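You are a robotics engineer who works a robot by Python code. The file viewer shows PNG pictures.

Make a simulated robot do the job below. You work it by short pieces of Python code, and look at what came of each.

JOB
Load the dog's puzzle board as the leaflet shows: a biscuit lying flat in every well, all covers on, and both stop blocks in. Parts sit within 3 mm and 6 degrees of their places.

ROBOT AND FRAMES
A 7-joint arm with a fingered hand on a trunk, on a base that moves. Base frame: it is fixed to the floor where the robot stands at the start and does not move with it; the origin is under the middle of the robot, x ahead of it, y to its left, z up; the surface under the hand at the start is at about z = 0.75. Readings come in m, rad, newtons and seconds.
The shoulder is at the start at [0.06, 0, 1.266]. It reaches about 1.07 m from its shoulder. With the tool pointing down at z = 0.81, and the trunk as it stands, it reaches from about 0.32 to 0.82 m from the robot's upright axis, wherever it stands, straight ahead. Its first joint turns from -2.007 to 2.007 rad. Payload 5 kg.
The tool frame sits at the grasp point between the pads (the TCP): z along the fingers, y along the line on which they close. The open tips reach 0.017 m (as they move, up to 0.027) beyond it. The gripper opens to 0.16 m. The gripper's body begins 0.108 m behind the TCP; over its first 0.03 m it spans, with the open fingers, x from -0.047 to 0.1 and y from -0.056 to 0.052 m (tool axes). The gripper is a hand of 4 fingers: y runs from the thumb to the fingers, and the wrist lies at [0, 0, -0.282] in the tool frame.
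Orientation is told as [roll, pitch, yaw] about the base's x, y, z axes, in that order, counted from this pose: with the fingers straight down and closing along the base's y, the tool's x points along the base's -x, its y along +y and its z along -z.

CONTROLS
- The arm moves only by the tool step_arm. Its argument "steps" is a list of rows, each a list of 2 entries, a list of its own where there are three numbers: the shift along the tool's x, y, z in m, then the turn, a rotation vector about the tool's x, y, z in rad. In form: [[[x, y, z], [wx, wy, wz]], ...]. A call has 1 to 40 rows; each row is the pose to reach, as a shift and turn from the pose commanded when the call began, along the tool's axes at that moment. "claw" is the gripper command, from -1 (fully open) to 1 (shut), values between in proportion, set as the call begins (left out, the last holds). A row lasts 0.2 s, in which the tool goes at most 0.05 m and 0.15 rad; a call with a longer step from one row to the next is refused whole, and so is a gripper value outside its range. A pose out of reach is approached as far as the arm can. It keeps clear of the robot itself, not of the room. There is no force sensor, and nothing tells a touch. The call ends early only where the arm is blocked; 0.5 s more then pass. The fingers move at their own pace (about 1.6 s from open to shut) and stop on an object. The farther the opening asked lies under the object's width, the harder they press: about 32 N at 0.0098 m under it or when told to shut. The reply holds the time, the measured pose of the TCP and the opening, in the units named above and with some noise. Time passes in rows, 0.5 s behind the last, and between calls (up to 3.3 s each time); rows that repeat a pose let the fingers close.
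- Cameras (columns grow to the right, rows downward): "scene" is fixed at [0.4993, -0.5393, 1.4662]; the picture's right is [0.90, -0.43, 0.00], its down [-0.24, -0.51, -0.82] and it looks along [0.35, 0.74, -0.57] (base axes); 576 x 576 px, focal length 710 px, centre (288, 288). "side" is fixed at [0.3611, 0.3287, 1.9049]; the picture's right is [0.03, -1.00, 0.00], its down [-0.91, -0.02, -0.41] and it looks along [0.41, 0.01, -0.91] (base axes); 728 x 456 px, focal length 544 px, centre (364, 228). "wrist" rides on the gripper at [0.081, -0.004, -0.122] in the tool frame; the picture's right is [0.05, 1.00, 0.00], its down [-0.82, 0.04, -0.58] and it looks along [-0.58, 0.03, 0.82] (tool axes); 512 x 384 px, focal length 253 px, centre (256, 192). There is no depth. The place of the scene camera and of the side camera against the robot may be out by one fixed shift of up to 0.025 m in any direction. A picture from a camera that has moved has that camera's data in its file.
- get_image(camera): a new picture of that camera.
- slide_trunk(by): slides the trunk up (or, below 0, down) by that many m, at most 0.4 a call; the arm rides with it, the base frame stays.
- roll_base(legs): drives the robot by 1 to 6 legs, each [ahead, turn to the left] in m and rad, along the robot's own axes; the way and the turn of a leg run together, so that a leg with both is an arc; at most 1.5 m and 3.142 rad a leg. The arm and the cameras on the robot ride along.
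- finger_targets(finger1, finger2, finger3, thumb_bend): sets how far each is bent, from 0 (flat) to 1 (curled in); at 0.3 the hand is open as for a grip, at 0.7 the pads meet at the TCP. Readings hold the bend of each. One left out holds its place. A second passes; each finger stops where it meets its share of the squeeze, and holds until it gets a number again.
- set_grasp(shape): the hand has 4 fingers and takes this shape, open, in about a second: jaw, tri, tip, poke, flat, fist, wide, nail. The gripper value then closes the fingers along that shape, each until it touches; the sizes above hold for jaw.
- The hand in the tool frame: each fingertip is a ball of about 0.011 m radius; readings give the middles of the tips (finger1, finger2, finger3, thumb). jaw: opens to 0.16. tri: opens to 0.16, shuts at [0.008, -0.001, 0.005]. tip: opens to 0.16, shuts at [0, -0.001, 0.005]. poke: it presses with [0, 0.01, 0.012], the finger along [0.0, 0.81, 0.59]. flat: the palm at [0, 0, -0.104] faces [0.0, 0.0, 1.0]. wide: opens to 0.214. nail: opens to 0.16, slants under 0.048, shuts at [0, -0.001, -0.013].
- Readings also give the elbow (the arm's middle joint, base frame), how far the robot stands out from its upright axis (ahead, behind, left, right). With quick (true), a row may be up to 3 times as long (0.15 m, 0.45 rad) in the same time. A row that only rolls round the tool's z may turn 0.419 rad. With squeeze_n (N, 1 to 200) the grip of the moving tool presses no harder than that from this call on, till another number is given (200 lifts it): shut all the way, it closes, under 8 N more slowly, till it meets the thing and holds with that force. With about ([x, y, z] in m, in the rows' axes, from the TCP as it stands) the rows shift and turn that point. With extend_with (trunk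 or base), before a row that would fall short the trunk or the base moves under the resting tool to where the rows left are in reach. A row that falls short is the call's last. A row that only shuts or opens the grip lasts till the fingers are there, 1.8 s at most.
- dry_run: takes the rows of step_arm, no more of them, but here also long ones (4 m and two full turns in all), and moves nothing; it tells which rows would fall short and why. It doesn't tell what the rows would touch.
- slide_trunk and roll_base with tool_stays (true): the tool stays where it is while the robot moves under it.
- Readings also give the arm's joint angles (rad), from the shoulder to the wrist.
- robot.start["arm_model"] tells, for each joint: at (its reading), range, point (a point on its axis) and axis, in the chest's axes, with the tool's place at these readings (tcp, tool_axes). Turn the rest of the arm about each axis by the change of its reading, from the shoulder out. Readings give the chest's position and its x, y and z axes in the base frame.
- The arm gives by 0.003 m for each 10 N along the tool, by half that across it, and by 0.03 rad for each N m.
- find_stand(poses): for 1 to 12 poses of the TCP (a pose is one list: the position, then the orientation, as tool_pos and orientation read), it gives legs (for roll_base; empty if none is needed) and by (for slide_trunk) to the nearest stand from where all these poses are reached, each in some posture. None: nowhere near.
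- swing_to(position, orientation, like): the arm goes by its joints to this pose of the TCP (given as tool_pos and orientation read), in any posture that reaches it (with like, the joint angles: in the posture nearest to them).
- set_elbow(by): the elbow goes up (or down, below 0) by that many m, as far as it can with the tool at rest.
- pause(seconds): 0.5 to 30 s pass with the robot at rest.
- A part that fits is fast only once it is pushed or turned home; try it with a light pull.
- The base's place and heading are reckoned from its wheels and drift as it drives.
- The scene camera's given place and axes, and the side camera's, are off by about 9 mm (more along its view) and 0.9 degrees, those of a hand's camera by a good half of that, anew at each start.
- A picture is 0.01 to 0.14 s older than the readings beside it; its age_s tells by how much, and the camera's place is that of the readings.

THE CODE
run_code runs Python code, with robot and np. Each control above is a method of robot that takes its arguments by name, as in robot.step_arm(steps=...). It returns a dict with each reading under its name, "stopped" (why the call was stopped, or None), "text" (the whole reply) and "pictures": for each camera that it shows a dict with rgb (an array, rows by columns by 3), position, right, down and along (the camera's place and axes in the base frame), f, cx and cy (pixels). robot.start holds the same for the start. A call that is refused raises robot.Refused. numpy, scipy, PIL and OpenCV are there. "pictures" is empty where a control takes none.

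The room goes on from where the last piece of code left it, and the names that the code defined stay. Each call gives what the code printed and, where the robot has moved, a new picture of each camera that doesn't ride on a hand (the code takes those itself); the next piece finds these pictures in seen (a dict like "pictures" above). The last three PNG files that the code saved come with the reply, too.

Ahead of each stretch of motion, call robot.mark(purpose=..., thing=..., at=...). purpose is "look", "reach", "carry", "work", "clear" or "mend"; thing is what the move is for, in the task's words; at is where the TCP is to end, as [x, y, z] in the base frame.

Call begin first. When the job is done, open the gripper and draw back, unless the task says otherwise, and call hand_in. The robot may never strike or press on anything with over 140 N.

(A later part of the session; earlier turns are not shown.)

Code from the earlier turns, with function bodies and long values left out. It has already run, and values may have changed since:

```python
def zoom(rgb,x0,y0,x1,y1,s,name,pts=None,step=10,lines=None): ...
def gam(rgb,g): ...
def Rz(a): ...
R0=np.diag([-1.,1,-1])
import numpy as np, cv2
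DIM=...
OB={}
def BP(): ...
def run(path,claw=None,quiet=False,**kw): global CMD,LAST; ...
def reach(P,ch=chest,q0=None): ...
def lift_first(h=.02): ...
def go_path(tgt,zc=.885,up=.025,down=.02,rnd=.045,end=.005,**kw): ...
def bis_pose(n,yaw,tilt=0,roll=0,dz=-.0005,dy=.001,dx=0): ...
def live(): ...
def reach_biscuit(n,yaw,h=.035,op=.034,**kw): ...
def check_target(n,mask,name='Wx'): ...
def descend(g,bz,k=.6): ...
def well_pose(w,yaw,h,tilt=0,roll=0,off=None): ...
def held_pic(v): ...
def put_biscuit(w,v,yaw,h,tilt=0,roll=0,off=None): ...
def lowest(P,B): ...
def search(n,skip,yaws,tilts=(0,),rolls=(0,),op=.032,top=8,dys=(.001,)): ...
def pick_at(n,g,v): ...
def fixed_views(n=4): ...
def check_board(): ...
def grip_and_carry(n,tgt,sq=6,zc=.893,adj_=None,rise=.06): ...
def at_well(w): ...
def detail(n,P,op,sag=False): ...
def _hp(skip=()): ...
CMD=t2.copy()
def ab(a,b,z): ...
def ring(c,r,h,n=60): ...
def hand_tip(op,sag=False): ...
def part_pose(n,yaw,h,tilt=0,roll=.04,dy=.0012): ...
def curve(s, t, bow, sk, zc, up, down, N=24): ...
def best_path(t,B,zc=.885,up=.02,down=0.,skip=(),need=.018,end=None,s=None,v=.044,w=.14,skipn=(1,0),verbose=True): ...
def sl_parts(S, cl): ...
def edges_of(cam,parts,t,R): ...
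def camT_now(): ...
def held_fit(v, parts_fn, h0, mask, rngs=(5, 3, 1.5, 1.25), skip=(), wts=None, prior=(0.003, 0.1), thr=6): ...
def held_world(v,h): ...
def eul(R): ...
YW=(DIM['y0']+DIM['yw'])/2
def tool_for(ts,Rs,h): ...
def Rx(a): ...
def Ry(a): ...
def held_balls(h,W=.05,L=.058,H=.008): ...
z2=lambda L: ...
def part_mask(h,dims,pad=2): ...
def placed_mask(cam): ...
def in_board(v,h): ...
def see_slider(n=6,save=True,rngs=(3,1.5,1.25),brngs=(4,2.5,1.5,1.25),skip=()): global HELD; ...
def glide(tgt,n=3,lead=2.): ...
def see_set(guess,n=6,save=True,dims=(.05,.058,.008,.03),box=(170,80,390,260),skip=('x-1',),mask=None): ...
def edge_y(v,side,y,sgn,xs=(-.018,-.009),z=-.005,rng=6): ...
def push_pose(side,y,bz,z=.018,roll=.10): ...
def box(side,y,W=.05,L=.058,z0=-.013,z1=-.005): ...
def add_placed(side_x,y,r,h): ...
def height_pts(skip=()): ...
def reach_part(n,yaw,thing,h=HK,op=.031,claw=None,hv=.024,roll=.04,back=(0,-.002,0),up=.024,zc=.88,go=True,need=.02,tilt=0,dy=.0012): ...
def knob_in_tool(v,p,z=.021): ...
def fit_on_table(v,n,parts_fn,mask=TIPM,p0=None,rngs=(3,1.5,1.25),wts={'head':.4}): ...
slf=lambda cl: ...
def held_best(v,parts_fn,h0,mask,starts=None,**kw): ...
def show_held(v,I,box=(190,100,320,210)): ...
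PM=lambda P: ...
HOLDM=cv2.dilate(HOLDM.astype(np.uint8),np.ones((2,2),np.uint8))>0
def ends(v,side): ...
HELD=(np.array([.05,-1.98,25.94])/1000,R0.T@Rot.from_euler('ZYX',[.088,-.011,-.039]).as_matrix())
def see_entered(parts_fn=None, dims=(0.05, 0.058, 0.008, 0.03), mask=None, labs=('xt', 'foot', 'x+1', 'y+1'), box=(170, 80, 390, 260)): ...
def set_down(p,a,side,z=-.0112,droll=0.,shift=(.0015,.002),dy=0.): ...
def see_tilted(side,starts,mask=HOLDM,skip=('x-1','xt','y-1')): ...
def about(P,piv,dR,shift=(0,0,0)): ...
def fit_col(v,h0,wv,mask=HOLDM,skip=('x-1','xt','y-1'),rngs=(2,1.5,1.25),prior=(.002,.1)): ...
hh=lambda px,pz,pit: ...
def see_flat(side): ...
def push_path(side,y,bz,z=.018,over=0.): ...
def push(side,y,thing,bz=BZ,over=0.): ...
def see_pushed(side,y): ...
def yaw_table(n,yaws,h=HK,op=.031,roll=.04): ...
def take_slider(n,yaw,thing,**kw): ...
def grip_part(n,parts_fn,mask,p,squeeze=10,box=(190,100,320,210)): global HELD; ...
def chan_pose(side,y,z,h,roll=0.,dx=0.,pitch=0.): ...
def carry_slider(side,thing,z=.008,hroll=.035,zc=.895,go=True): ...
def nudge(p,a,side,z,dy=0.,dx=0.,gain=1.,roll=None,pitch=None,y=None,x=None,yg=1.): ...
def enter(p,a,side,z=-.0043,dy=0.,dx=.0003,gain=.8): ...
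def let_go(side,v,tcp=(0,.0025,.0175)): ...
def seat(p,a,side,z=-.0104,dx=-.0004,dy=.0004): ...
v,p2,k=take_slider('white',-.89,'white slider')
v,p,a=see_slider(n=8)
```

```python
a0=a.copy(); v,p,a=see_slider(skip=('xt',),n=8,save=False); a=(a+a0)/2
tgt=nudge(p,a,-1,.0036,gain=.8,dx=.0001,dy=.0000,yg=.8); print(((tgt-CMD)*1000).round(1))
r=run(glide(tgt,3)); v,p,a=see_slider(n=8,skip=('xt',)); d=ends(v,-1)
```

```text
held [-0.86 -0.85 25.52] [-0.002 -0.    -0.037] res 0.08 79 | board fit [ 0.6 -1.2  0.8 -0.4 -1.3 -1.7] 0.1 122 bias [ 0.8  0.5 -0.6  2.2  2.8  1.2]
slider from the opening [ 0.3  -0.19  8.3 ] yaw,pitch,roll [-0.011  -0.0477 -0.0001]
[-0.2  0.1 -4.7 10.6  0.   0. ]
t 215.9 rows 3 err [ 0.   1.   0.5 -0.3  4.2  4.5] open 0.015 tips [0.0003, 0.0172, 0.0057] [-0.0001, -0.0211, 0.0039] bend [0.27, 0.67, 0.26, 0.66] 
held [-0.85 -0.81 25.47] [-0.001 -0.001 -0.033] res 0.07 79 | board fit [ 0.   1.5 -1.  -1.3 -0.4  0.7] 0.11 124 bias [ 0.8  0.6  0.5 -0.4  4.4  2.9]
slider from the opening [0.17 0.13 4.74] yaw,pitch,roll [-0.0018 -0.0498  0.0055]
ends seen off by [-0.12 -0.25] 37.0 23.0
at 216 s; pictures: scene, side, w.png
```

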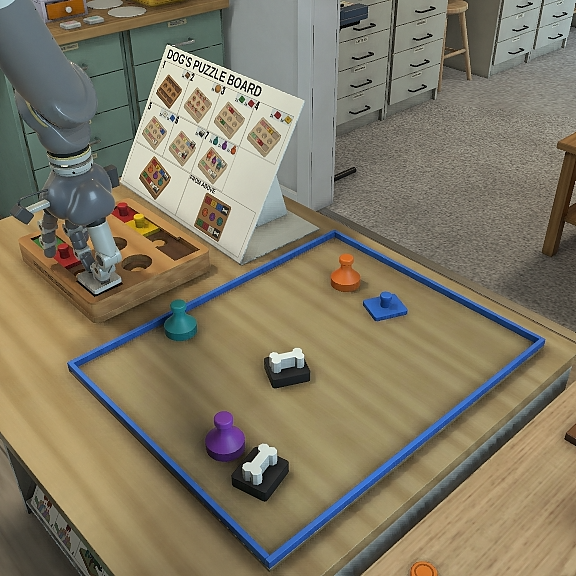

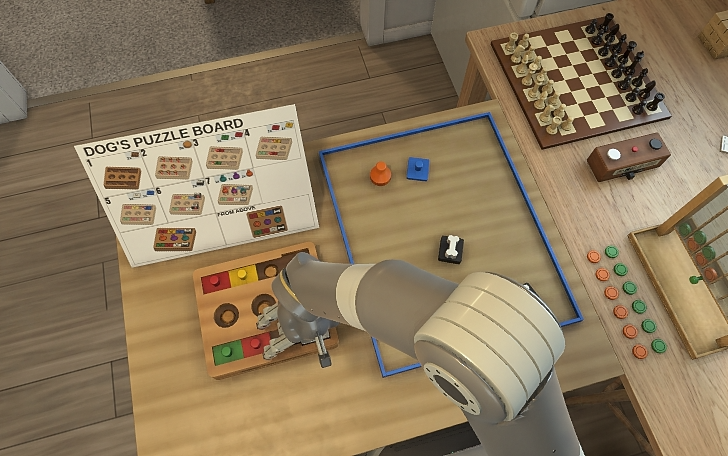

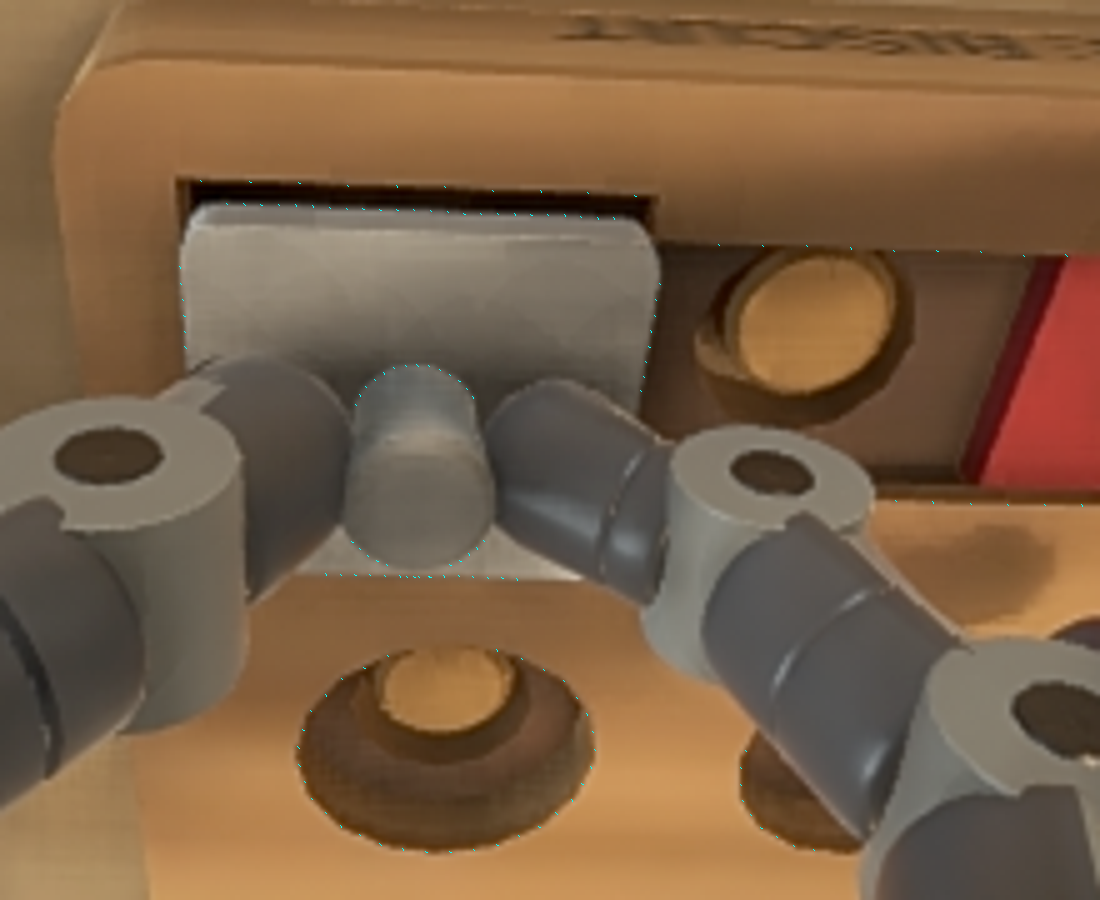

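```python
enter(p,a,-1,z=-.0041,dy=.0001,dx=.0002); v,p,a=see_entered()
```

```text
[ 0.  -0.  -8.8  1.1  0.   0. ]
t 217.0 rows 4 err [-1.5  1.6 -0.7 -1.4  4.2  4.5] open 0.015 tips [0.0003, 0.0172, 0.0057] [-0.0001, -0.0211, 0.0039] bend [0.27, 0.67, 0.26, 0.66] 
edges {'xt': (24, 0.12), 'foot': (14, -0.15), 'x+1': (14, 0.45), 'y+1': (8, -0.17)}
in board [-75.81 -86.72  -4.89] from the opening [ 0.17  0.63 -4.89] [-0.0012 -0.0511  0.0051] bias [ 0.6  1.1 -0.3 -0.8  5.7  2.5]
at 217 s; pictures: scene, side, w.png
```

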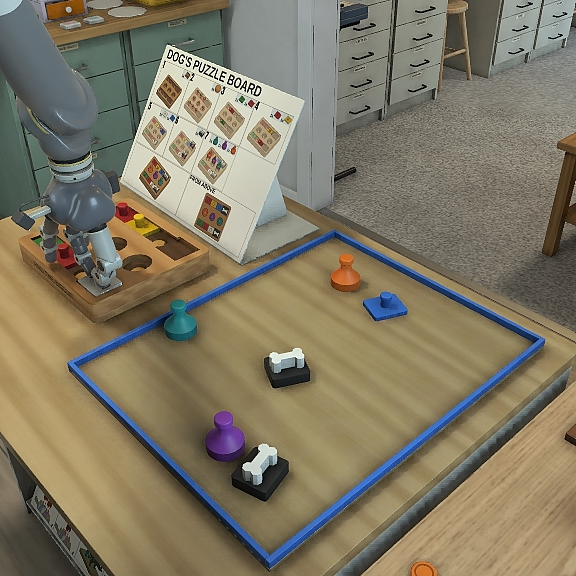

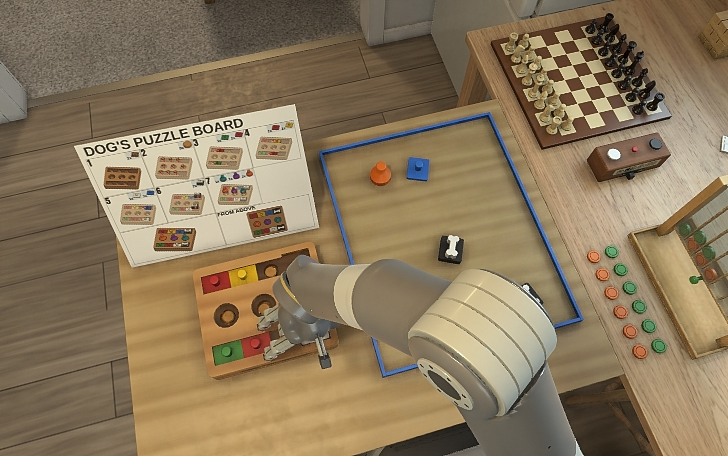

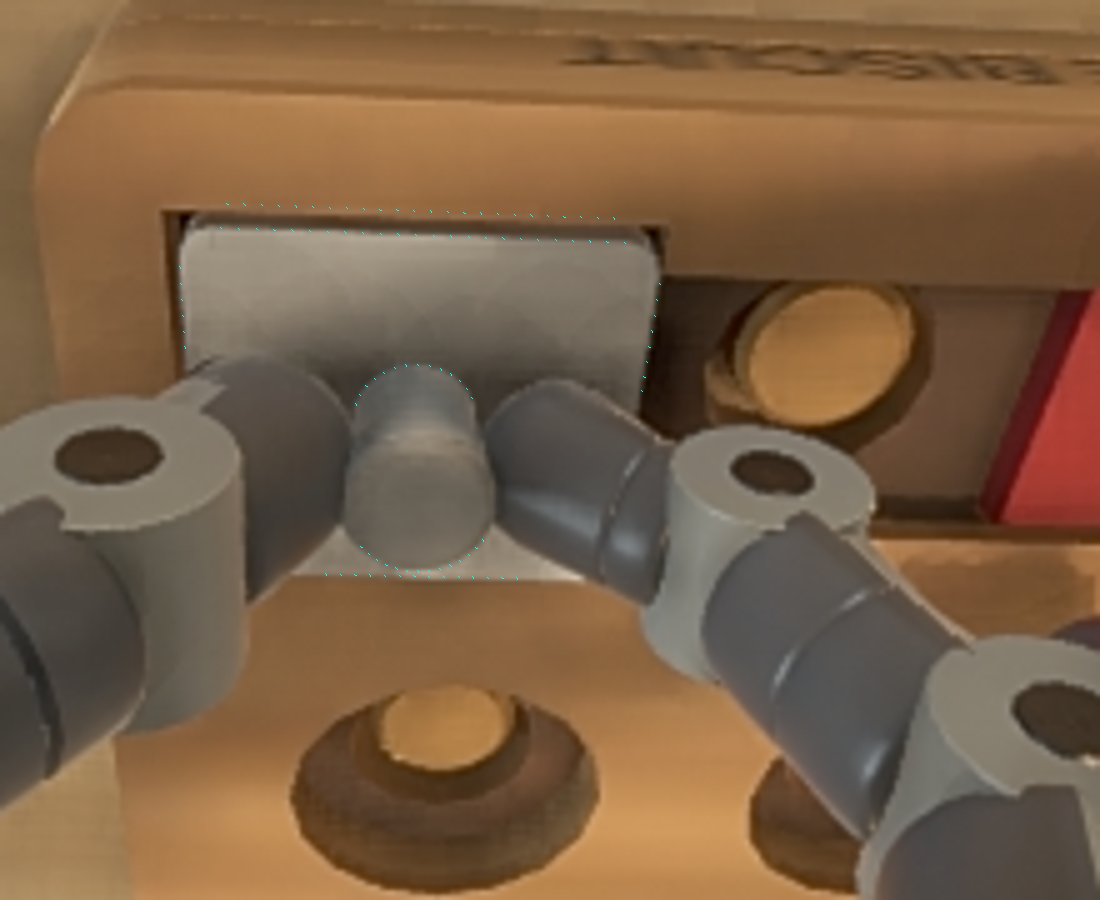

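```python
seat(p,a,-1,z=-.0100,dx=-.0004,dy=.0006); v,p,a=see_entered()
```

```text
t 218.2 rows 4 err [-1.2  0.1  1.8 -1.4  5.4 -5.5] open 0.0151 tips [0.0003, 0.0172, 0.0057] [-0.0004, -0.0194, 0.0044] bend [0.27, 0.67, 0.26, 0.66] 
edges {'foot': (2, -0.88), 'y+1': (7, 0.33)}
in board [-77.83 -87.53  -8.01] from the opening [-1.85 -0.18 -8.01] [-0.0015 -0.0367 -0.0039] bias [-0.9  0.1  1.7 -1.2  7.3 -6.5]
at 218 s; pictures: scene, side, w.png
```

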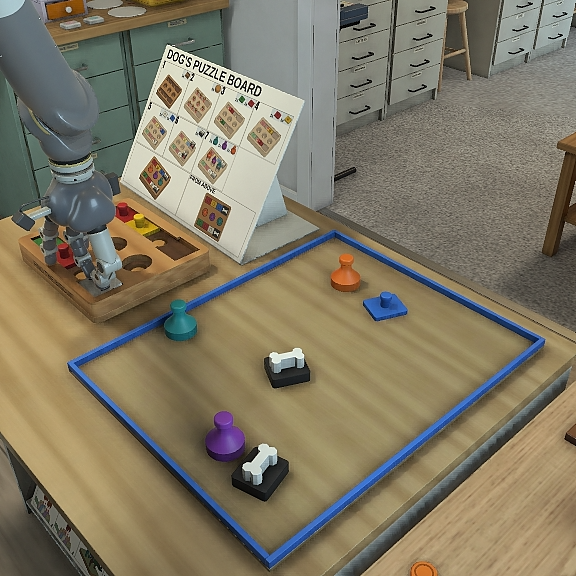

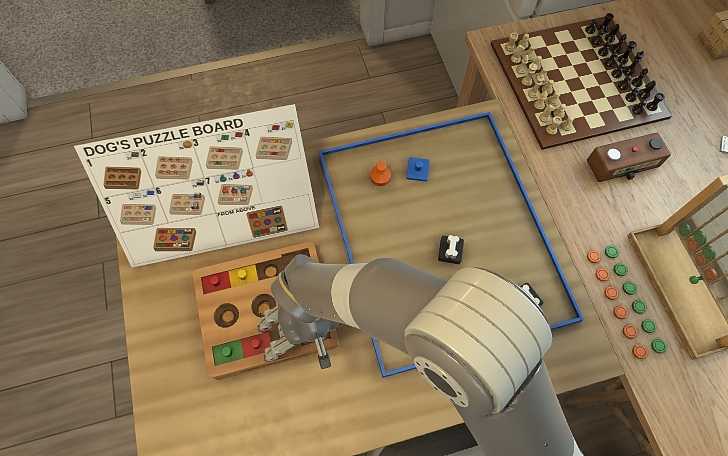

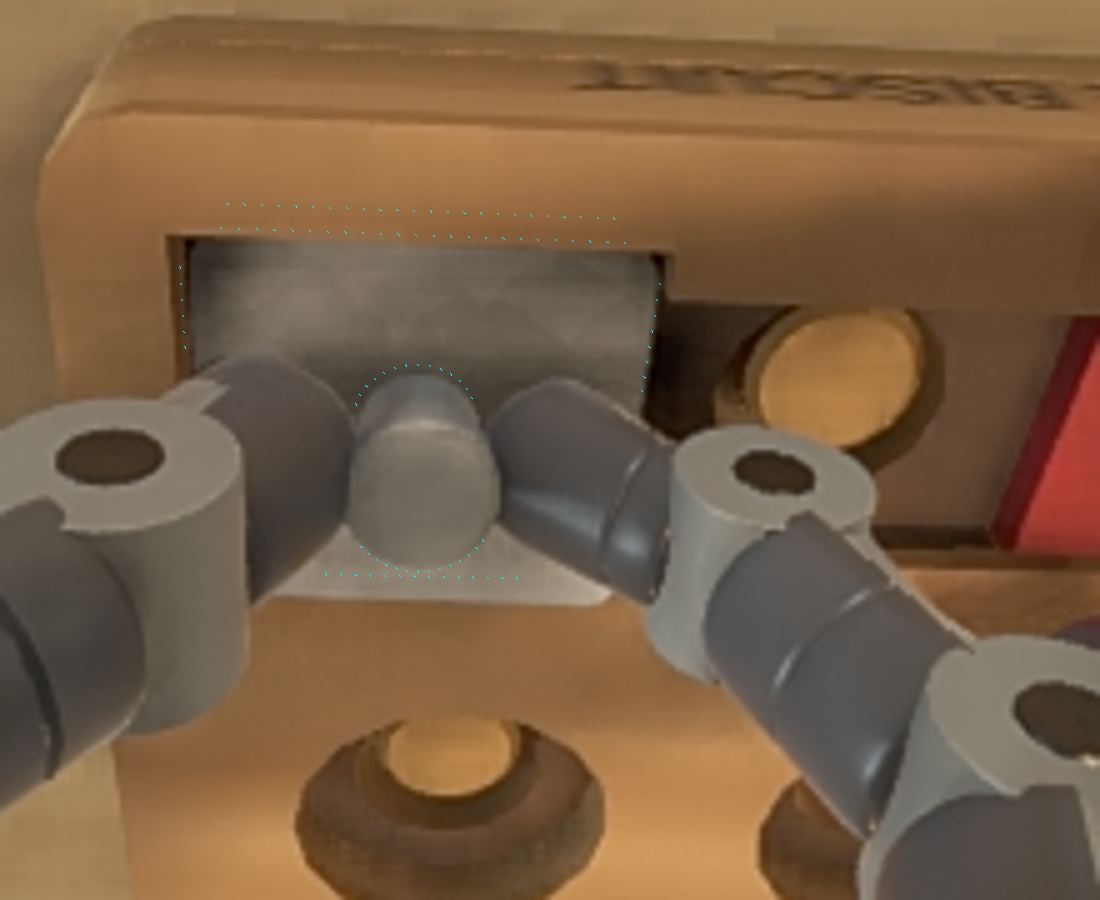

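```python
v,h,p,a=see_tilted(-1,[(.0005,-.008,-.15),(0.0005,-.0085,-.18),(.0005,-.007,-.12)],skip=('x-1','xt'))
print('in hand',(h[0]*1000).round(2),eul(R0@h[1]).round(3))
for k_ in([.025,0,0],[-.025,0,0],[-.025,0,.008]):
    print(k_,[((p+Rz(a[0])@Ry(a[1])@Rx(a[2])@(np.array(k_)+[0,y,0])-[-DIM['co'],YW,0])*1000).round(2) for y in(-.024,.024)])
```

```text
TCP [-3.6  -0.05 17.38]
[ 1.22  0.51 -7.83] [-0.005 -0.174  0.01 ] 0.09 {'foot': (13, -0.04), 'head': (13, -0.12), 'x+1': (19, -0.03), 'y+1': (7, 0.1), 'y-1': (5, 0.09)}
[ 1.23  0.51 -7.84] [-0.006 -0.174  0.01 ] 0.09 {'foot': (13, -0.05), 'head': (13, -0.11), 'x+1': (20, -0.02), 'y+1': (7, 0.1), 'y-1': (5, 0.08)}
[ 1.21  0.51 -7.82] [-0.005 -0.174  0.01 ] 0.09 {'foot': (13, -0.04), 'head': (13, -0.13), 'x+1': (20, -0.02), 'y+1': (7, 0.1), 'y-1': (5, 0.09)}
in hand [-3.89 -0.16 25.36] [-0.    -0.137 -0.019]
[0.025, 0, 0] [array([ 25.75, -23.62,  -3.74]), array([25.92, 24.38, -3.27])]
[-0.025, 0, 0] [array([-23.5 , -23.35, -12.37]), array([-23.33,  24.64, -11.9 ])]
[-0.025, 0, 0.008] [array([-24.88, -23.43,  -4.49]), array([-24.71,  24.57,  -4.02])]
at 218 s; pictures: w.png
```

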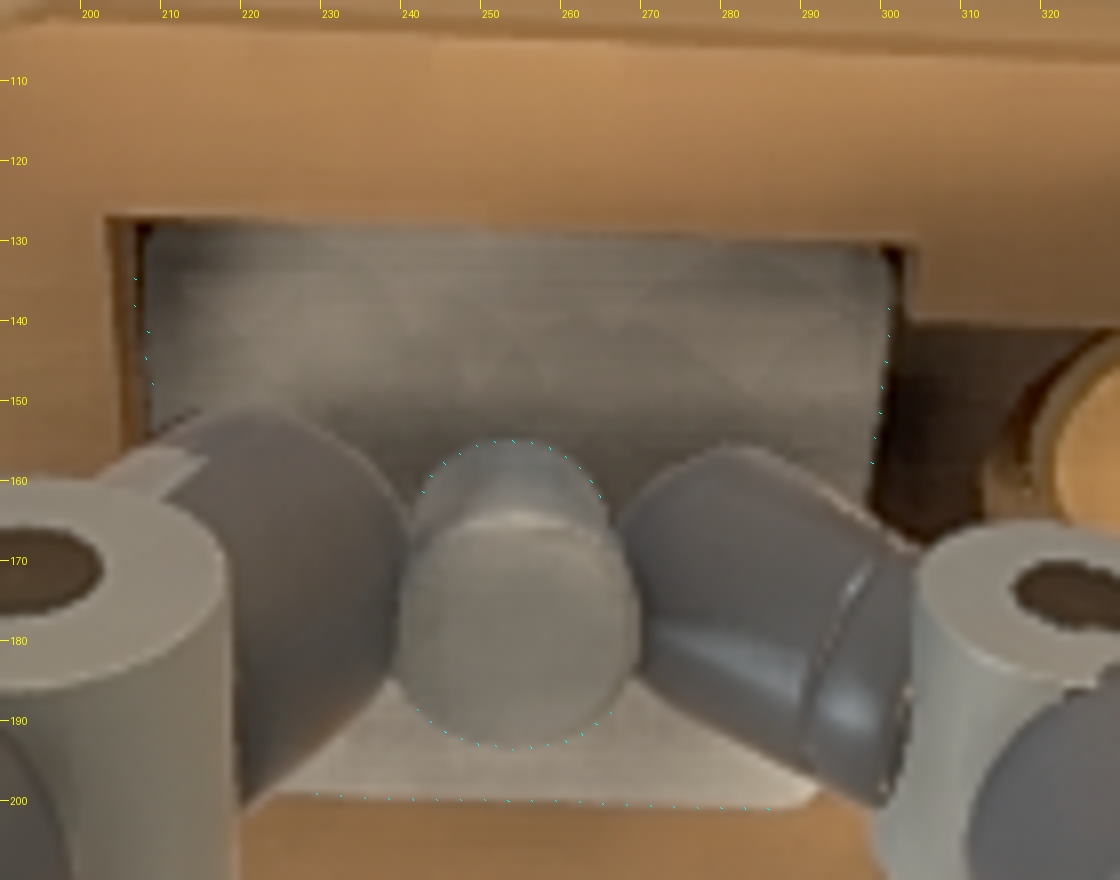

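```python
HELD=h; robot.mark(purpose='mend',thing='white slider',at=(CMD[:3]+[0,0,.003]).round(4).tolist())
tgt=nudge(p,a,-1,-.0042+.0017,dx=-.0002,dy=.0004,yg=.5,pitch=-.065); print(((tgt-CMD)*1000).round(1))
path=CMD+(tgt-CMD)*np.array([.05,.4,.78,1])[:,None]; path[:,2]=CMD[2]+np.array([.0030,.0042,.0045,0]); path[-1,2]=tgt[2]; path[:,2]=np.minimum(path[:,2],tgt[2])
run(path); H1=HELD
v,h,p,a=see_tilted(-1,[(-.0002,-.0042,-.065),(0.0003,-.005,-.1),(.0005,-.004,-.13)],skip=('x-1',))
print('in hand',(h[0]*1000).round(2),eul(R0@h[1]).round(3))
```

```text
[   1.3    0.3    5.7    2.7 -108.6    0.6]
t 219.3 rows 4 err [-0.6  1.6  0.2 -2.1  2.9  1.8] open 0.015 tips [0.0003, 0.0172, 0.0057] [-0.0004, -0.0194, 0.0044] bend [0.27, 0.67, 0.26, 0.66] 
TCP [-1.62 -0.24 21.61]
[ 0.09  0.09 -3.68] [-0.01  -0.062 -0.004] 0.1 {'foot': (11, 0.21), 'head': (13, -0.08), 'x+1': (18, 0.02), 'xt': (24, -0.06), 'y+1': (7, 0.11), 'y-1': (6, 0.14)}
[ 0.09  0.08 -3.68] [-0.01  -0.062 -0.004] 0.1 {'foot': (11, 0.21), 'head': (13, -0.07), 'x+1': (18, 0.02), 'xt': (24, -0.06), 'y+1': (7, 0.11), 'y-1': (6, 0.14)}
[ 0.09  0.08 -3.68] [-0.01  -0.062 -0.004] 0.09 {'foot': (11, 0.21), 'head': (13, -0.08), 'x+1': (18, 0.02), 'xt': (24, -0.06), 'y+1': (7, 0.11), 'y-1': (6, 0.14)}
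in hand [-3.43 -0.54 25.11] [-0.009 -0.131 -0.038]
at 219 s; pictures: scene, side, w.png
```

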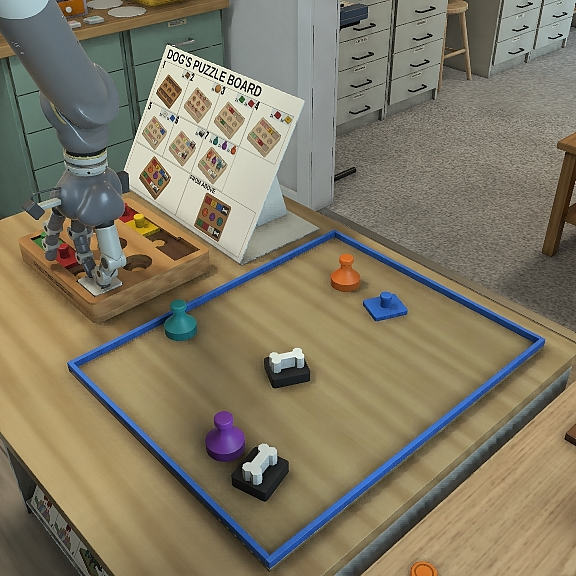

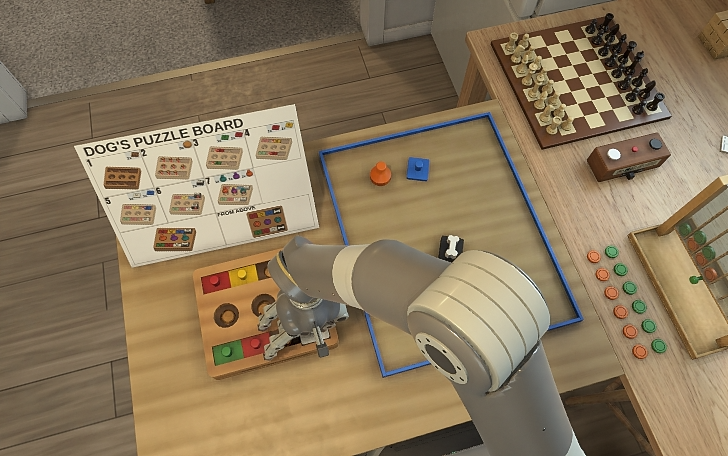

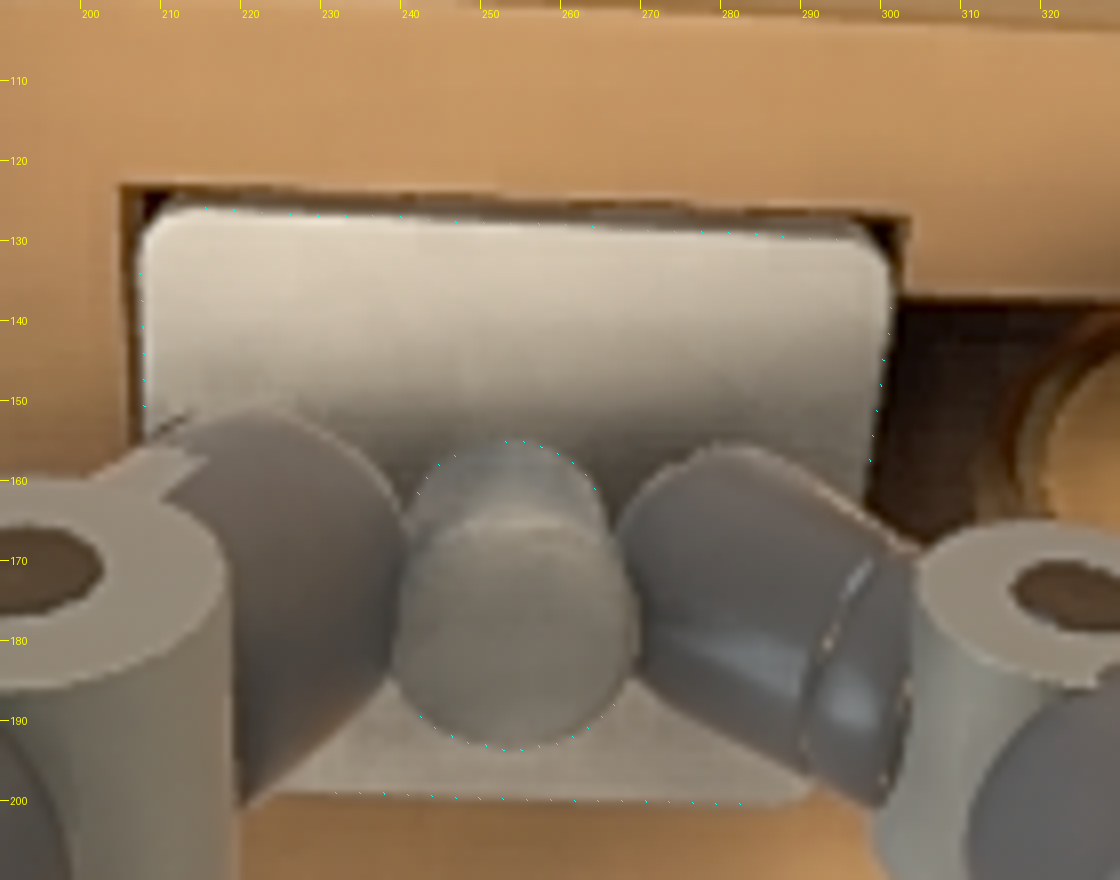

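```python
HELD=h
def seat(p,a,side,z=-.0098,dx=-.0007,dy=.0005,pitch=None):
    zs=[p[2],p[2]-.0008,-.0062,-.0082,z]
    return run([nudge(p,a,side,q,dx=dx+(.0003 if i==4 else 0),dy=dy,yg=.7,pitch=pitch if i==4 else None) for i,q in enumerate(zs)])
seat(p,a,-1); v,p,a=see_entered()
```

```text
t 220.4 rows 5 err [-1.3  1.7  2.4 -1.1  4.9 -3.2] open 0.015 tips [0.0003, 0.0172, 0.0057] [0.0003, -0.0191, 0.0033] bend [0.27, 0.67, 0.26, 0.66] 
edges {'xt': (14, -1.05), 'foot': (8, -0.88), 'y+1': (7, -0.19)}
in board [-76.86 -86.84  -7.22] from the opening [-0.87  0.51 -7.22] [-0.0017 -0.0571 -0.0063] bias [-0.7  0.2  2.8  1.4  6.7 -3.9]
at 220 s; pictures: scene, side, w.png
```

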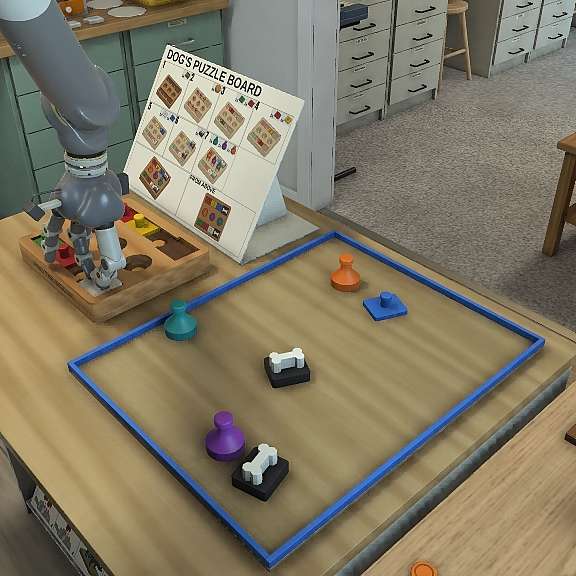

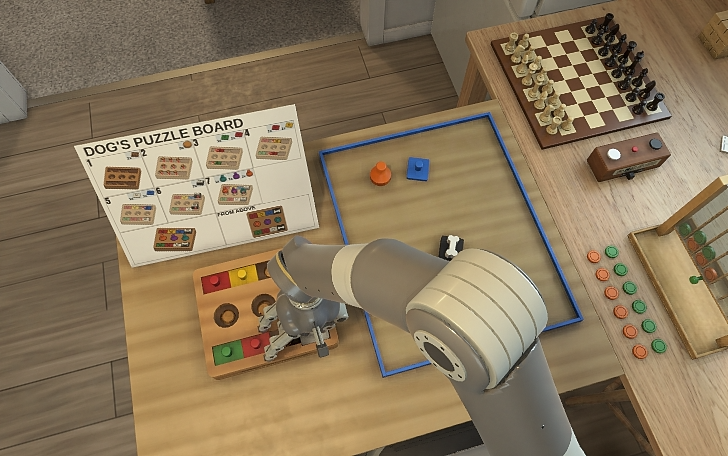

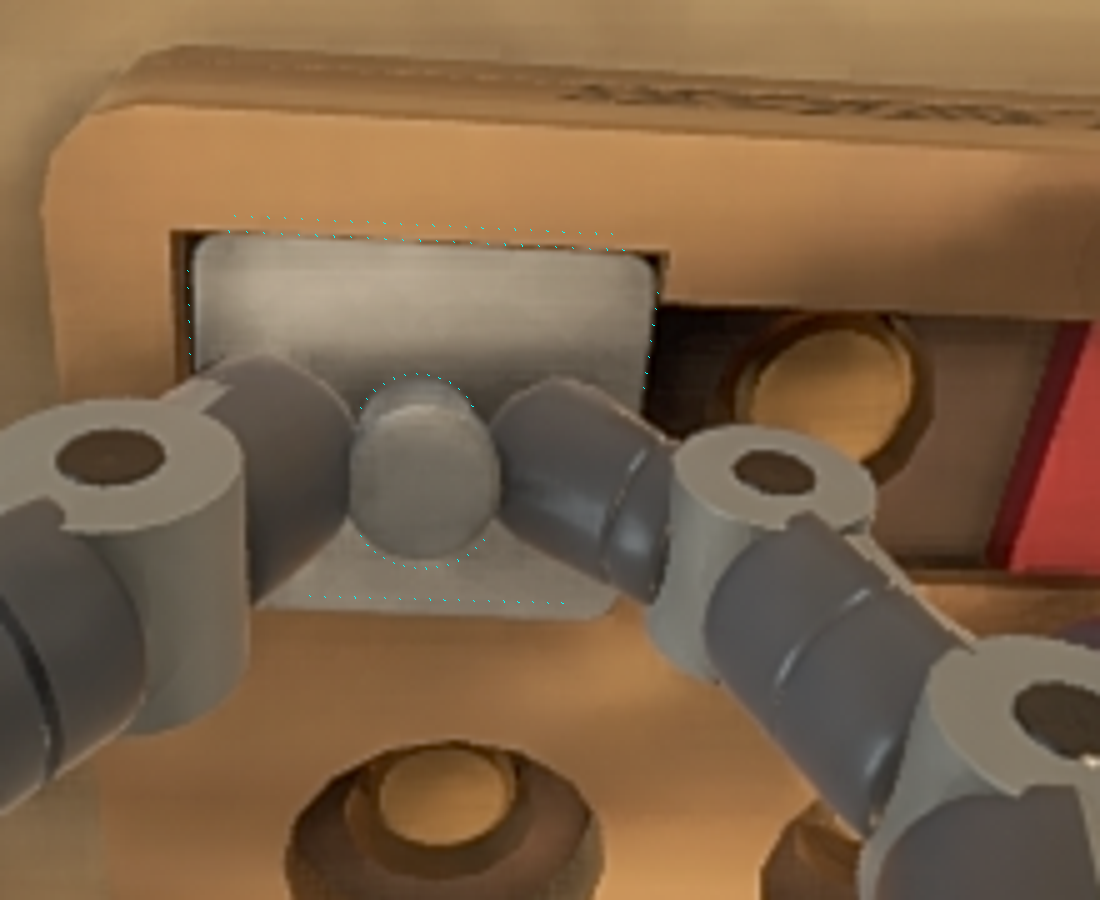

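```python
def corners(p,a,side,W=.05,H=.008):
    for k_ in([W/2,0,0],[-W/2,0,0],[-W/2,0,H]):
        print(k_,[((p+Rz(a[0])@Ry(a[1])@Rx(a[2])@(np.array(k_)+[0,y,0])-[side*DIM['co'],YW,0])*1000).round(2) for y in(-.024,.024)])
v,h,p,a=see_tilted(-1,[(.0005,-.007,-.14),(0.0008,-.0075,-.17),(.0005,-.006,-.11)],skip=('x-1','xt'))
print('in hand',(h[0]*1000).round(2),eul(R0@h[1]).round(3)); corners(p,a,-1); print(CMD)
vs=fixed_views(8); zoom(gam(vs[0]['rgb'],.7),65,255,135,305,12,'s2.png',step=0)
```

```text
TCP [-2.45  0.22 18.09]
[ 1.51  0.9  -7.95] [-0.008 -0.16   0.012] 0.09 {'foot': (12, -0.07), 'head': (13, -0.04), 'x+1': (20, -0.01), 'y+1': (7, 0.09), 'y-1': (5, 0.03)}
[ 1.51  0.89 -7.95] [-0.009 -0.16   0.011] 0.09 {'foot': (12, -0.08), 'head': (13, -0.05), 'x+1': (20, -0.01), 'y+1': (7, 0.08), 'y-1': (5, 0.04)}
[ 1.52  0.91 -7.96] [-0.008 -0.159  0.013] 0.11 {'foot': (12, -0.09), 'head': (13, -0.05), 'x+1': (20, -0.01), 'y+1': (7, 0.1), 'y-1': (5, 0.03)}
in hand [-5.87 -0.18 25.69] [-0.012 -0.233 -0.019]
[0.025, 0, 0] [array([ 26.07, -23.27,  -4.29]), array([26.33, 24.73, -3.68])]
[-0.025, 0, 0] [array([-23.3 , -22.9 , -12.23]), array([-23.04,  25.1 , -11.62])]
[-0.025, 0, 0.008] [array([-24.57, -22.99,  -4.33]), array([-24.31,  25.  ,  -3.72])]
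[ 0.62601765  0.42232125  0.83790815  0.30609218 -0.07993054  0.03617234]
at 220 s; pictures: w.png, s2.png
```

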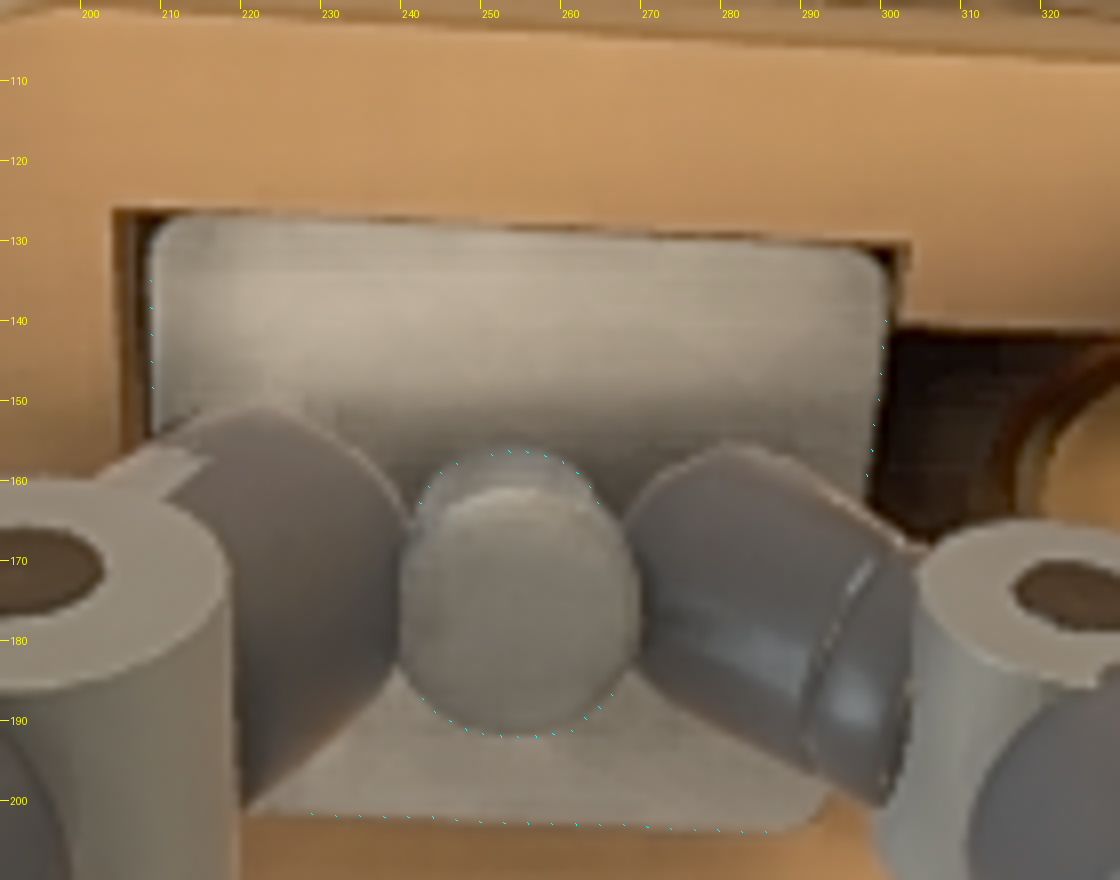

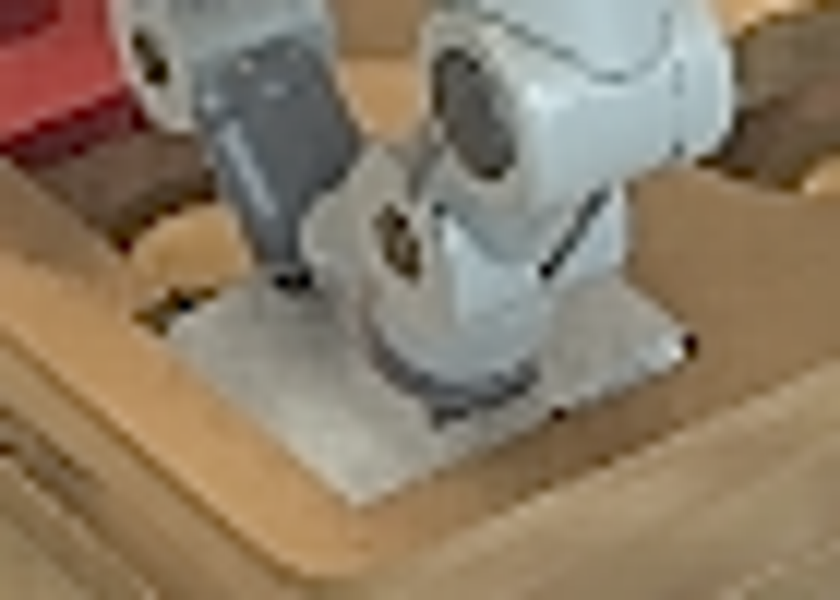

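```python
HELD=h
tgt=nudge(p,a,-1,-.0046+.0022,dx=-.0009,dy=.0003,yg=.8,pitch=-.085); print(((tgt-CMD)*1000).round(1))
path=CMD+(tgt-CMD)*np.array([.05,.4,.78,1])[:,None]; path[:,2]=CMD[2]+np.array([.0034,.0046,.005,0]); path[-1,2]=tgt[2]; path[:,2]=np.minimum(path[:,2],tgt[2])
run(path); H1=HELD
v,h,p,a=see_tilted(-1,[(-.0002,-.0046,-.09),(0.0003,-.005,-.12)],skip=('x-1',))
print('in hand',(h[0]*1000).round(2),eul(R0@h[1]).round(3)); corners(p,a,-1)
```

```text
[ -0.3  -0.7   5.8   6.2 -74.4   1.3]
t 221.5 rows 4 err [-0.1  3.3  0.  -2.3  4.3  7.5] open 0.0147 tips [0.0003, 0.0172, 0.0057] [-0.0008, -0.0196, 0.0043] bend [0.27, 0.67, 0.26, 0.66] 
TCP [-1.28  0.21 21.17]
[ 0.08  0.77 -3.66] [-0.008 -0.069  0.015] 0.1 {'foot': (11, 0.04), 'head': (13, -0.07), 'x+1': (20, 0.0), 'xt': (24, -0.07), 'y+1': (7, 0.23), 'y-1': (5, 0.68)}
[ 0.1   0.79 -3.7 ] [-0.008 -0.07   0.015] 0.11 {'foot': (11, 0.16), 'head': (13, -0.09), 'x+1': (20, 0.0), 'xt': (24, -0.08), 'y+1': (7, 0.26), 'y-1': (5, 0.61)}
in hand [-4.99 -0.44 24.41] [-0.014 -0.216 -0.024]
[0.025, 0, 0] [array([ 24.88, -23.4 ,  -2.31]), array([25.2 , 24.6 , -1.61])]
[-0.025, 0, 0] [array([-25.  , -23.01,  -5.79]), array([-24.68,  24.98,  -5.09])]
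[-0.025, 0, 0.008] [array([-25.56, -23.12,   2.19]), array([-25.24,  24.87,   2.89])]
at 222 s; pictures: scene, side, w.png
```

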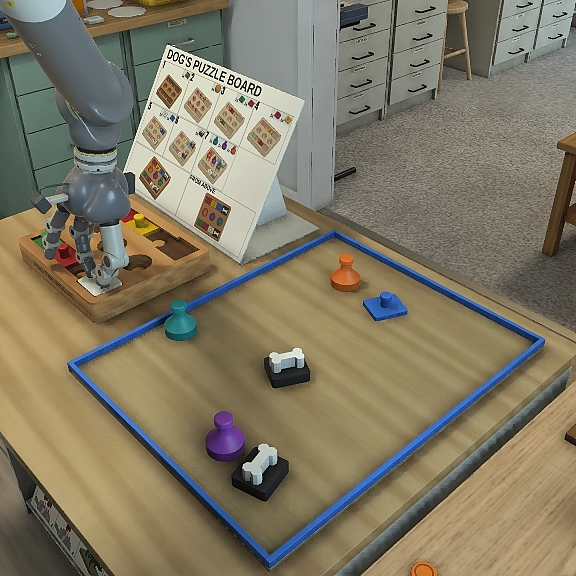

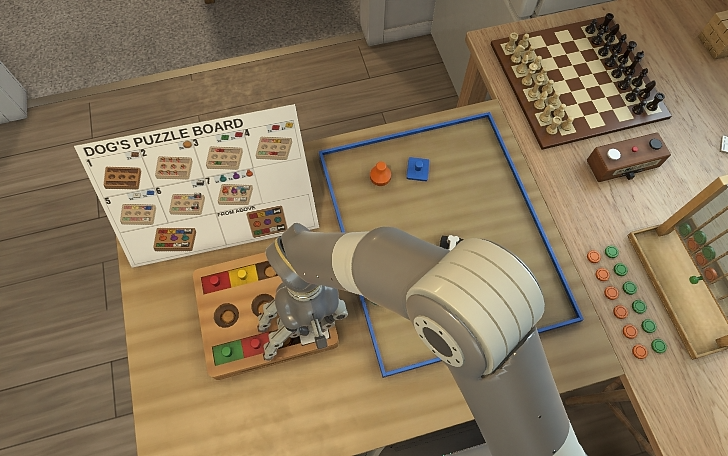

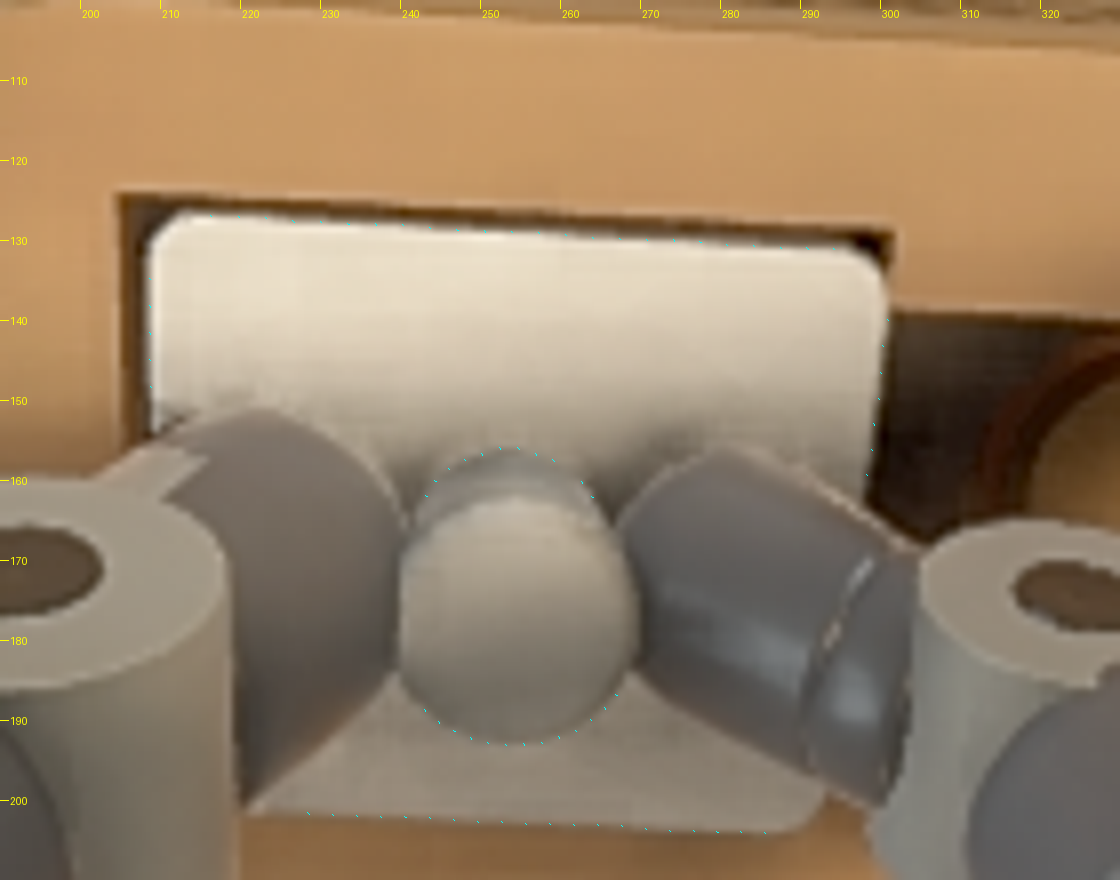

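```python
HELD=h; vA=v
tgt=CMD.copy(); tgt[:3]+=Rz(BP()[3])@np.array([-.0013,-.0003,0]); run([tgt])
v,h,p,a=see_tilted(-1,[(-.0004,-.0037,-.08),(-0.0003,-.004,-.1)],skip=('x-1',))
print('in hand',(h[0]*1000).round(2),eul(R0@h[1]).round(3)); corners(p,a,-1)
```

```text
t 222.0 rows 1 err [ 0.8  2.   0.  -4.3  4.3  7.5] open 0.0147 tips [0.0003, 0.0172, 0.0057] [-0.0008, -0.0196, 0.0043] bend [0.27, 0.67, 0.26, 0.66] 
TCP [-1.43 -0.14 20.98]
[ 0.03  0.59 -3.98] [-0.003 -0.071  0.018] 0.12 {'foot': (12, 0.11), 'head': (13, -0.1), 'x+1': (20, -0.02), 'xt': (24, -0.07), 'y+1': (7, 0.26), 'y-1': (5, 0.6)}
[ 0.04  0.64 -3.99] [-0.001 -0.071  0.026] 0.11 {'foot': (12, 0.12), 'head': (13, -0.14), 'x+1': (20, -0.02), 'xt': (24, -0.06), 'y+1': (7, 0.27), 'y-1': (5, 0.62)}
in hand [-5.12 -0.27 24.49] [-0.006 -0.219 -0.015]
[0.025, 0, 0] [array([ 24.99, -23.38,  -2.84]), array([24.96, 24.6 , -1.6 ])]
[-0.025, 0, 0] [array([-24.88, -23.33,  -6.38]), array([-24.92,  24.66,  -5.14])]
[-0.025, 0, 0.008] [array([-25.45, -23.53,   1.6 ]), array([-25.49,  24.45,   2.83])]
at 222 s; pictures: scene, side, w.png
```

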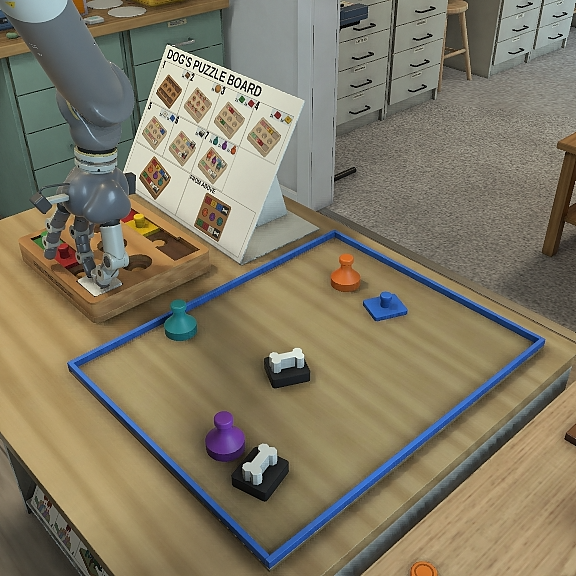

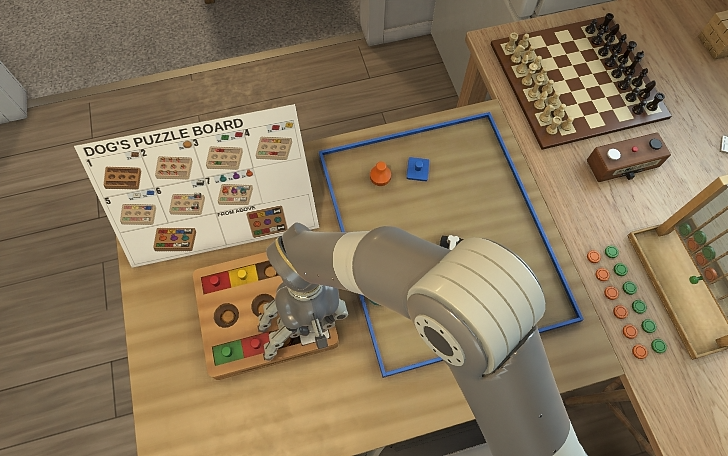

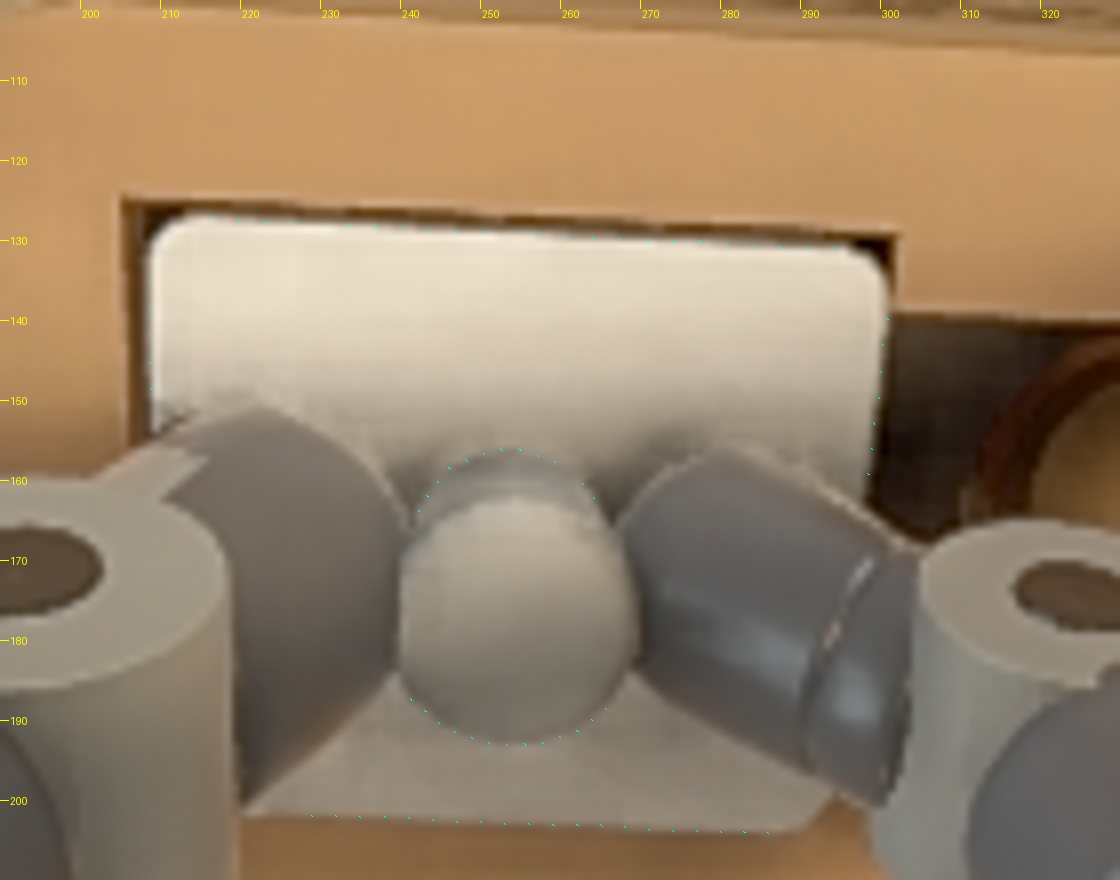

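```python
HELD=h
path=np.array([CMD+[0,0,-q,0,0,0] for q in(.0008,.0017,.0027,.0036)]); run(path)
v,p,a=see_entered(box=(190,100,330,220))
```

```text
t 223.1 rows 4 err [ 0.2  0.3  1.  -4.3  4.3  7.5] open 0.0146 tips [0.0003, 0.0172, 0.0057] [-0.0008, -0.0196, 0.0043] bend [0.27, 0.67, 0.26, 0.66] 
edges {'xt': (21, -0.88), 'foot': (13, -0.55), 'x+1': (20, 0.42), 'y+1': (7, -0.01)}
in board [-77.24 -87.62  -6.84] from the opening [-1.26 -0.28 -6.84] [-0.0011 -0.0713  0.0274] bias [ 0.9  0.3  0.7 -2.6  7.3  5.8]
at 223 s; pictures: scene, side, w.png
```

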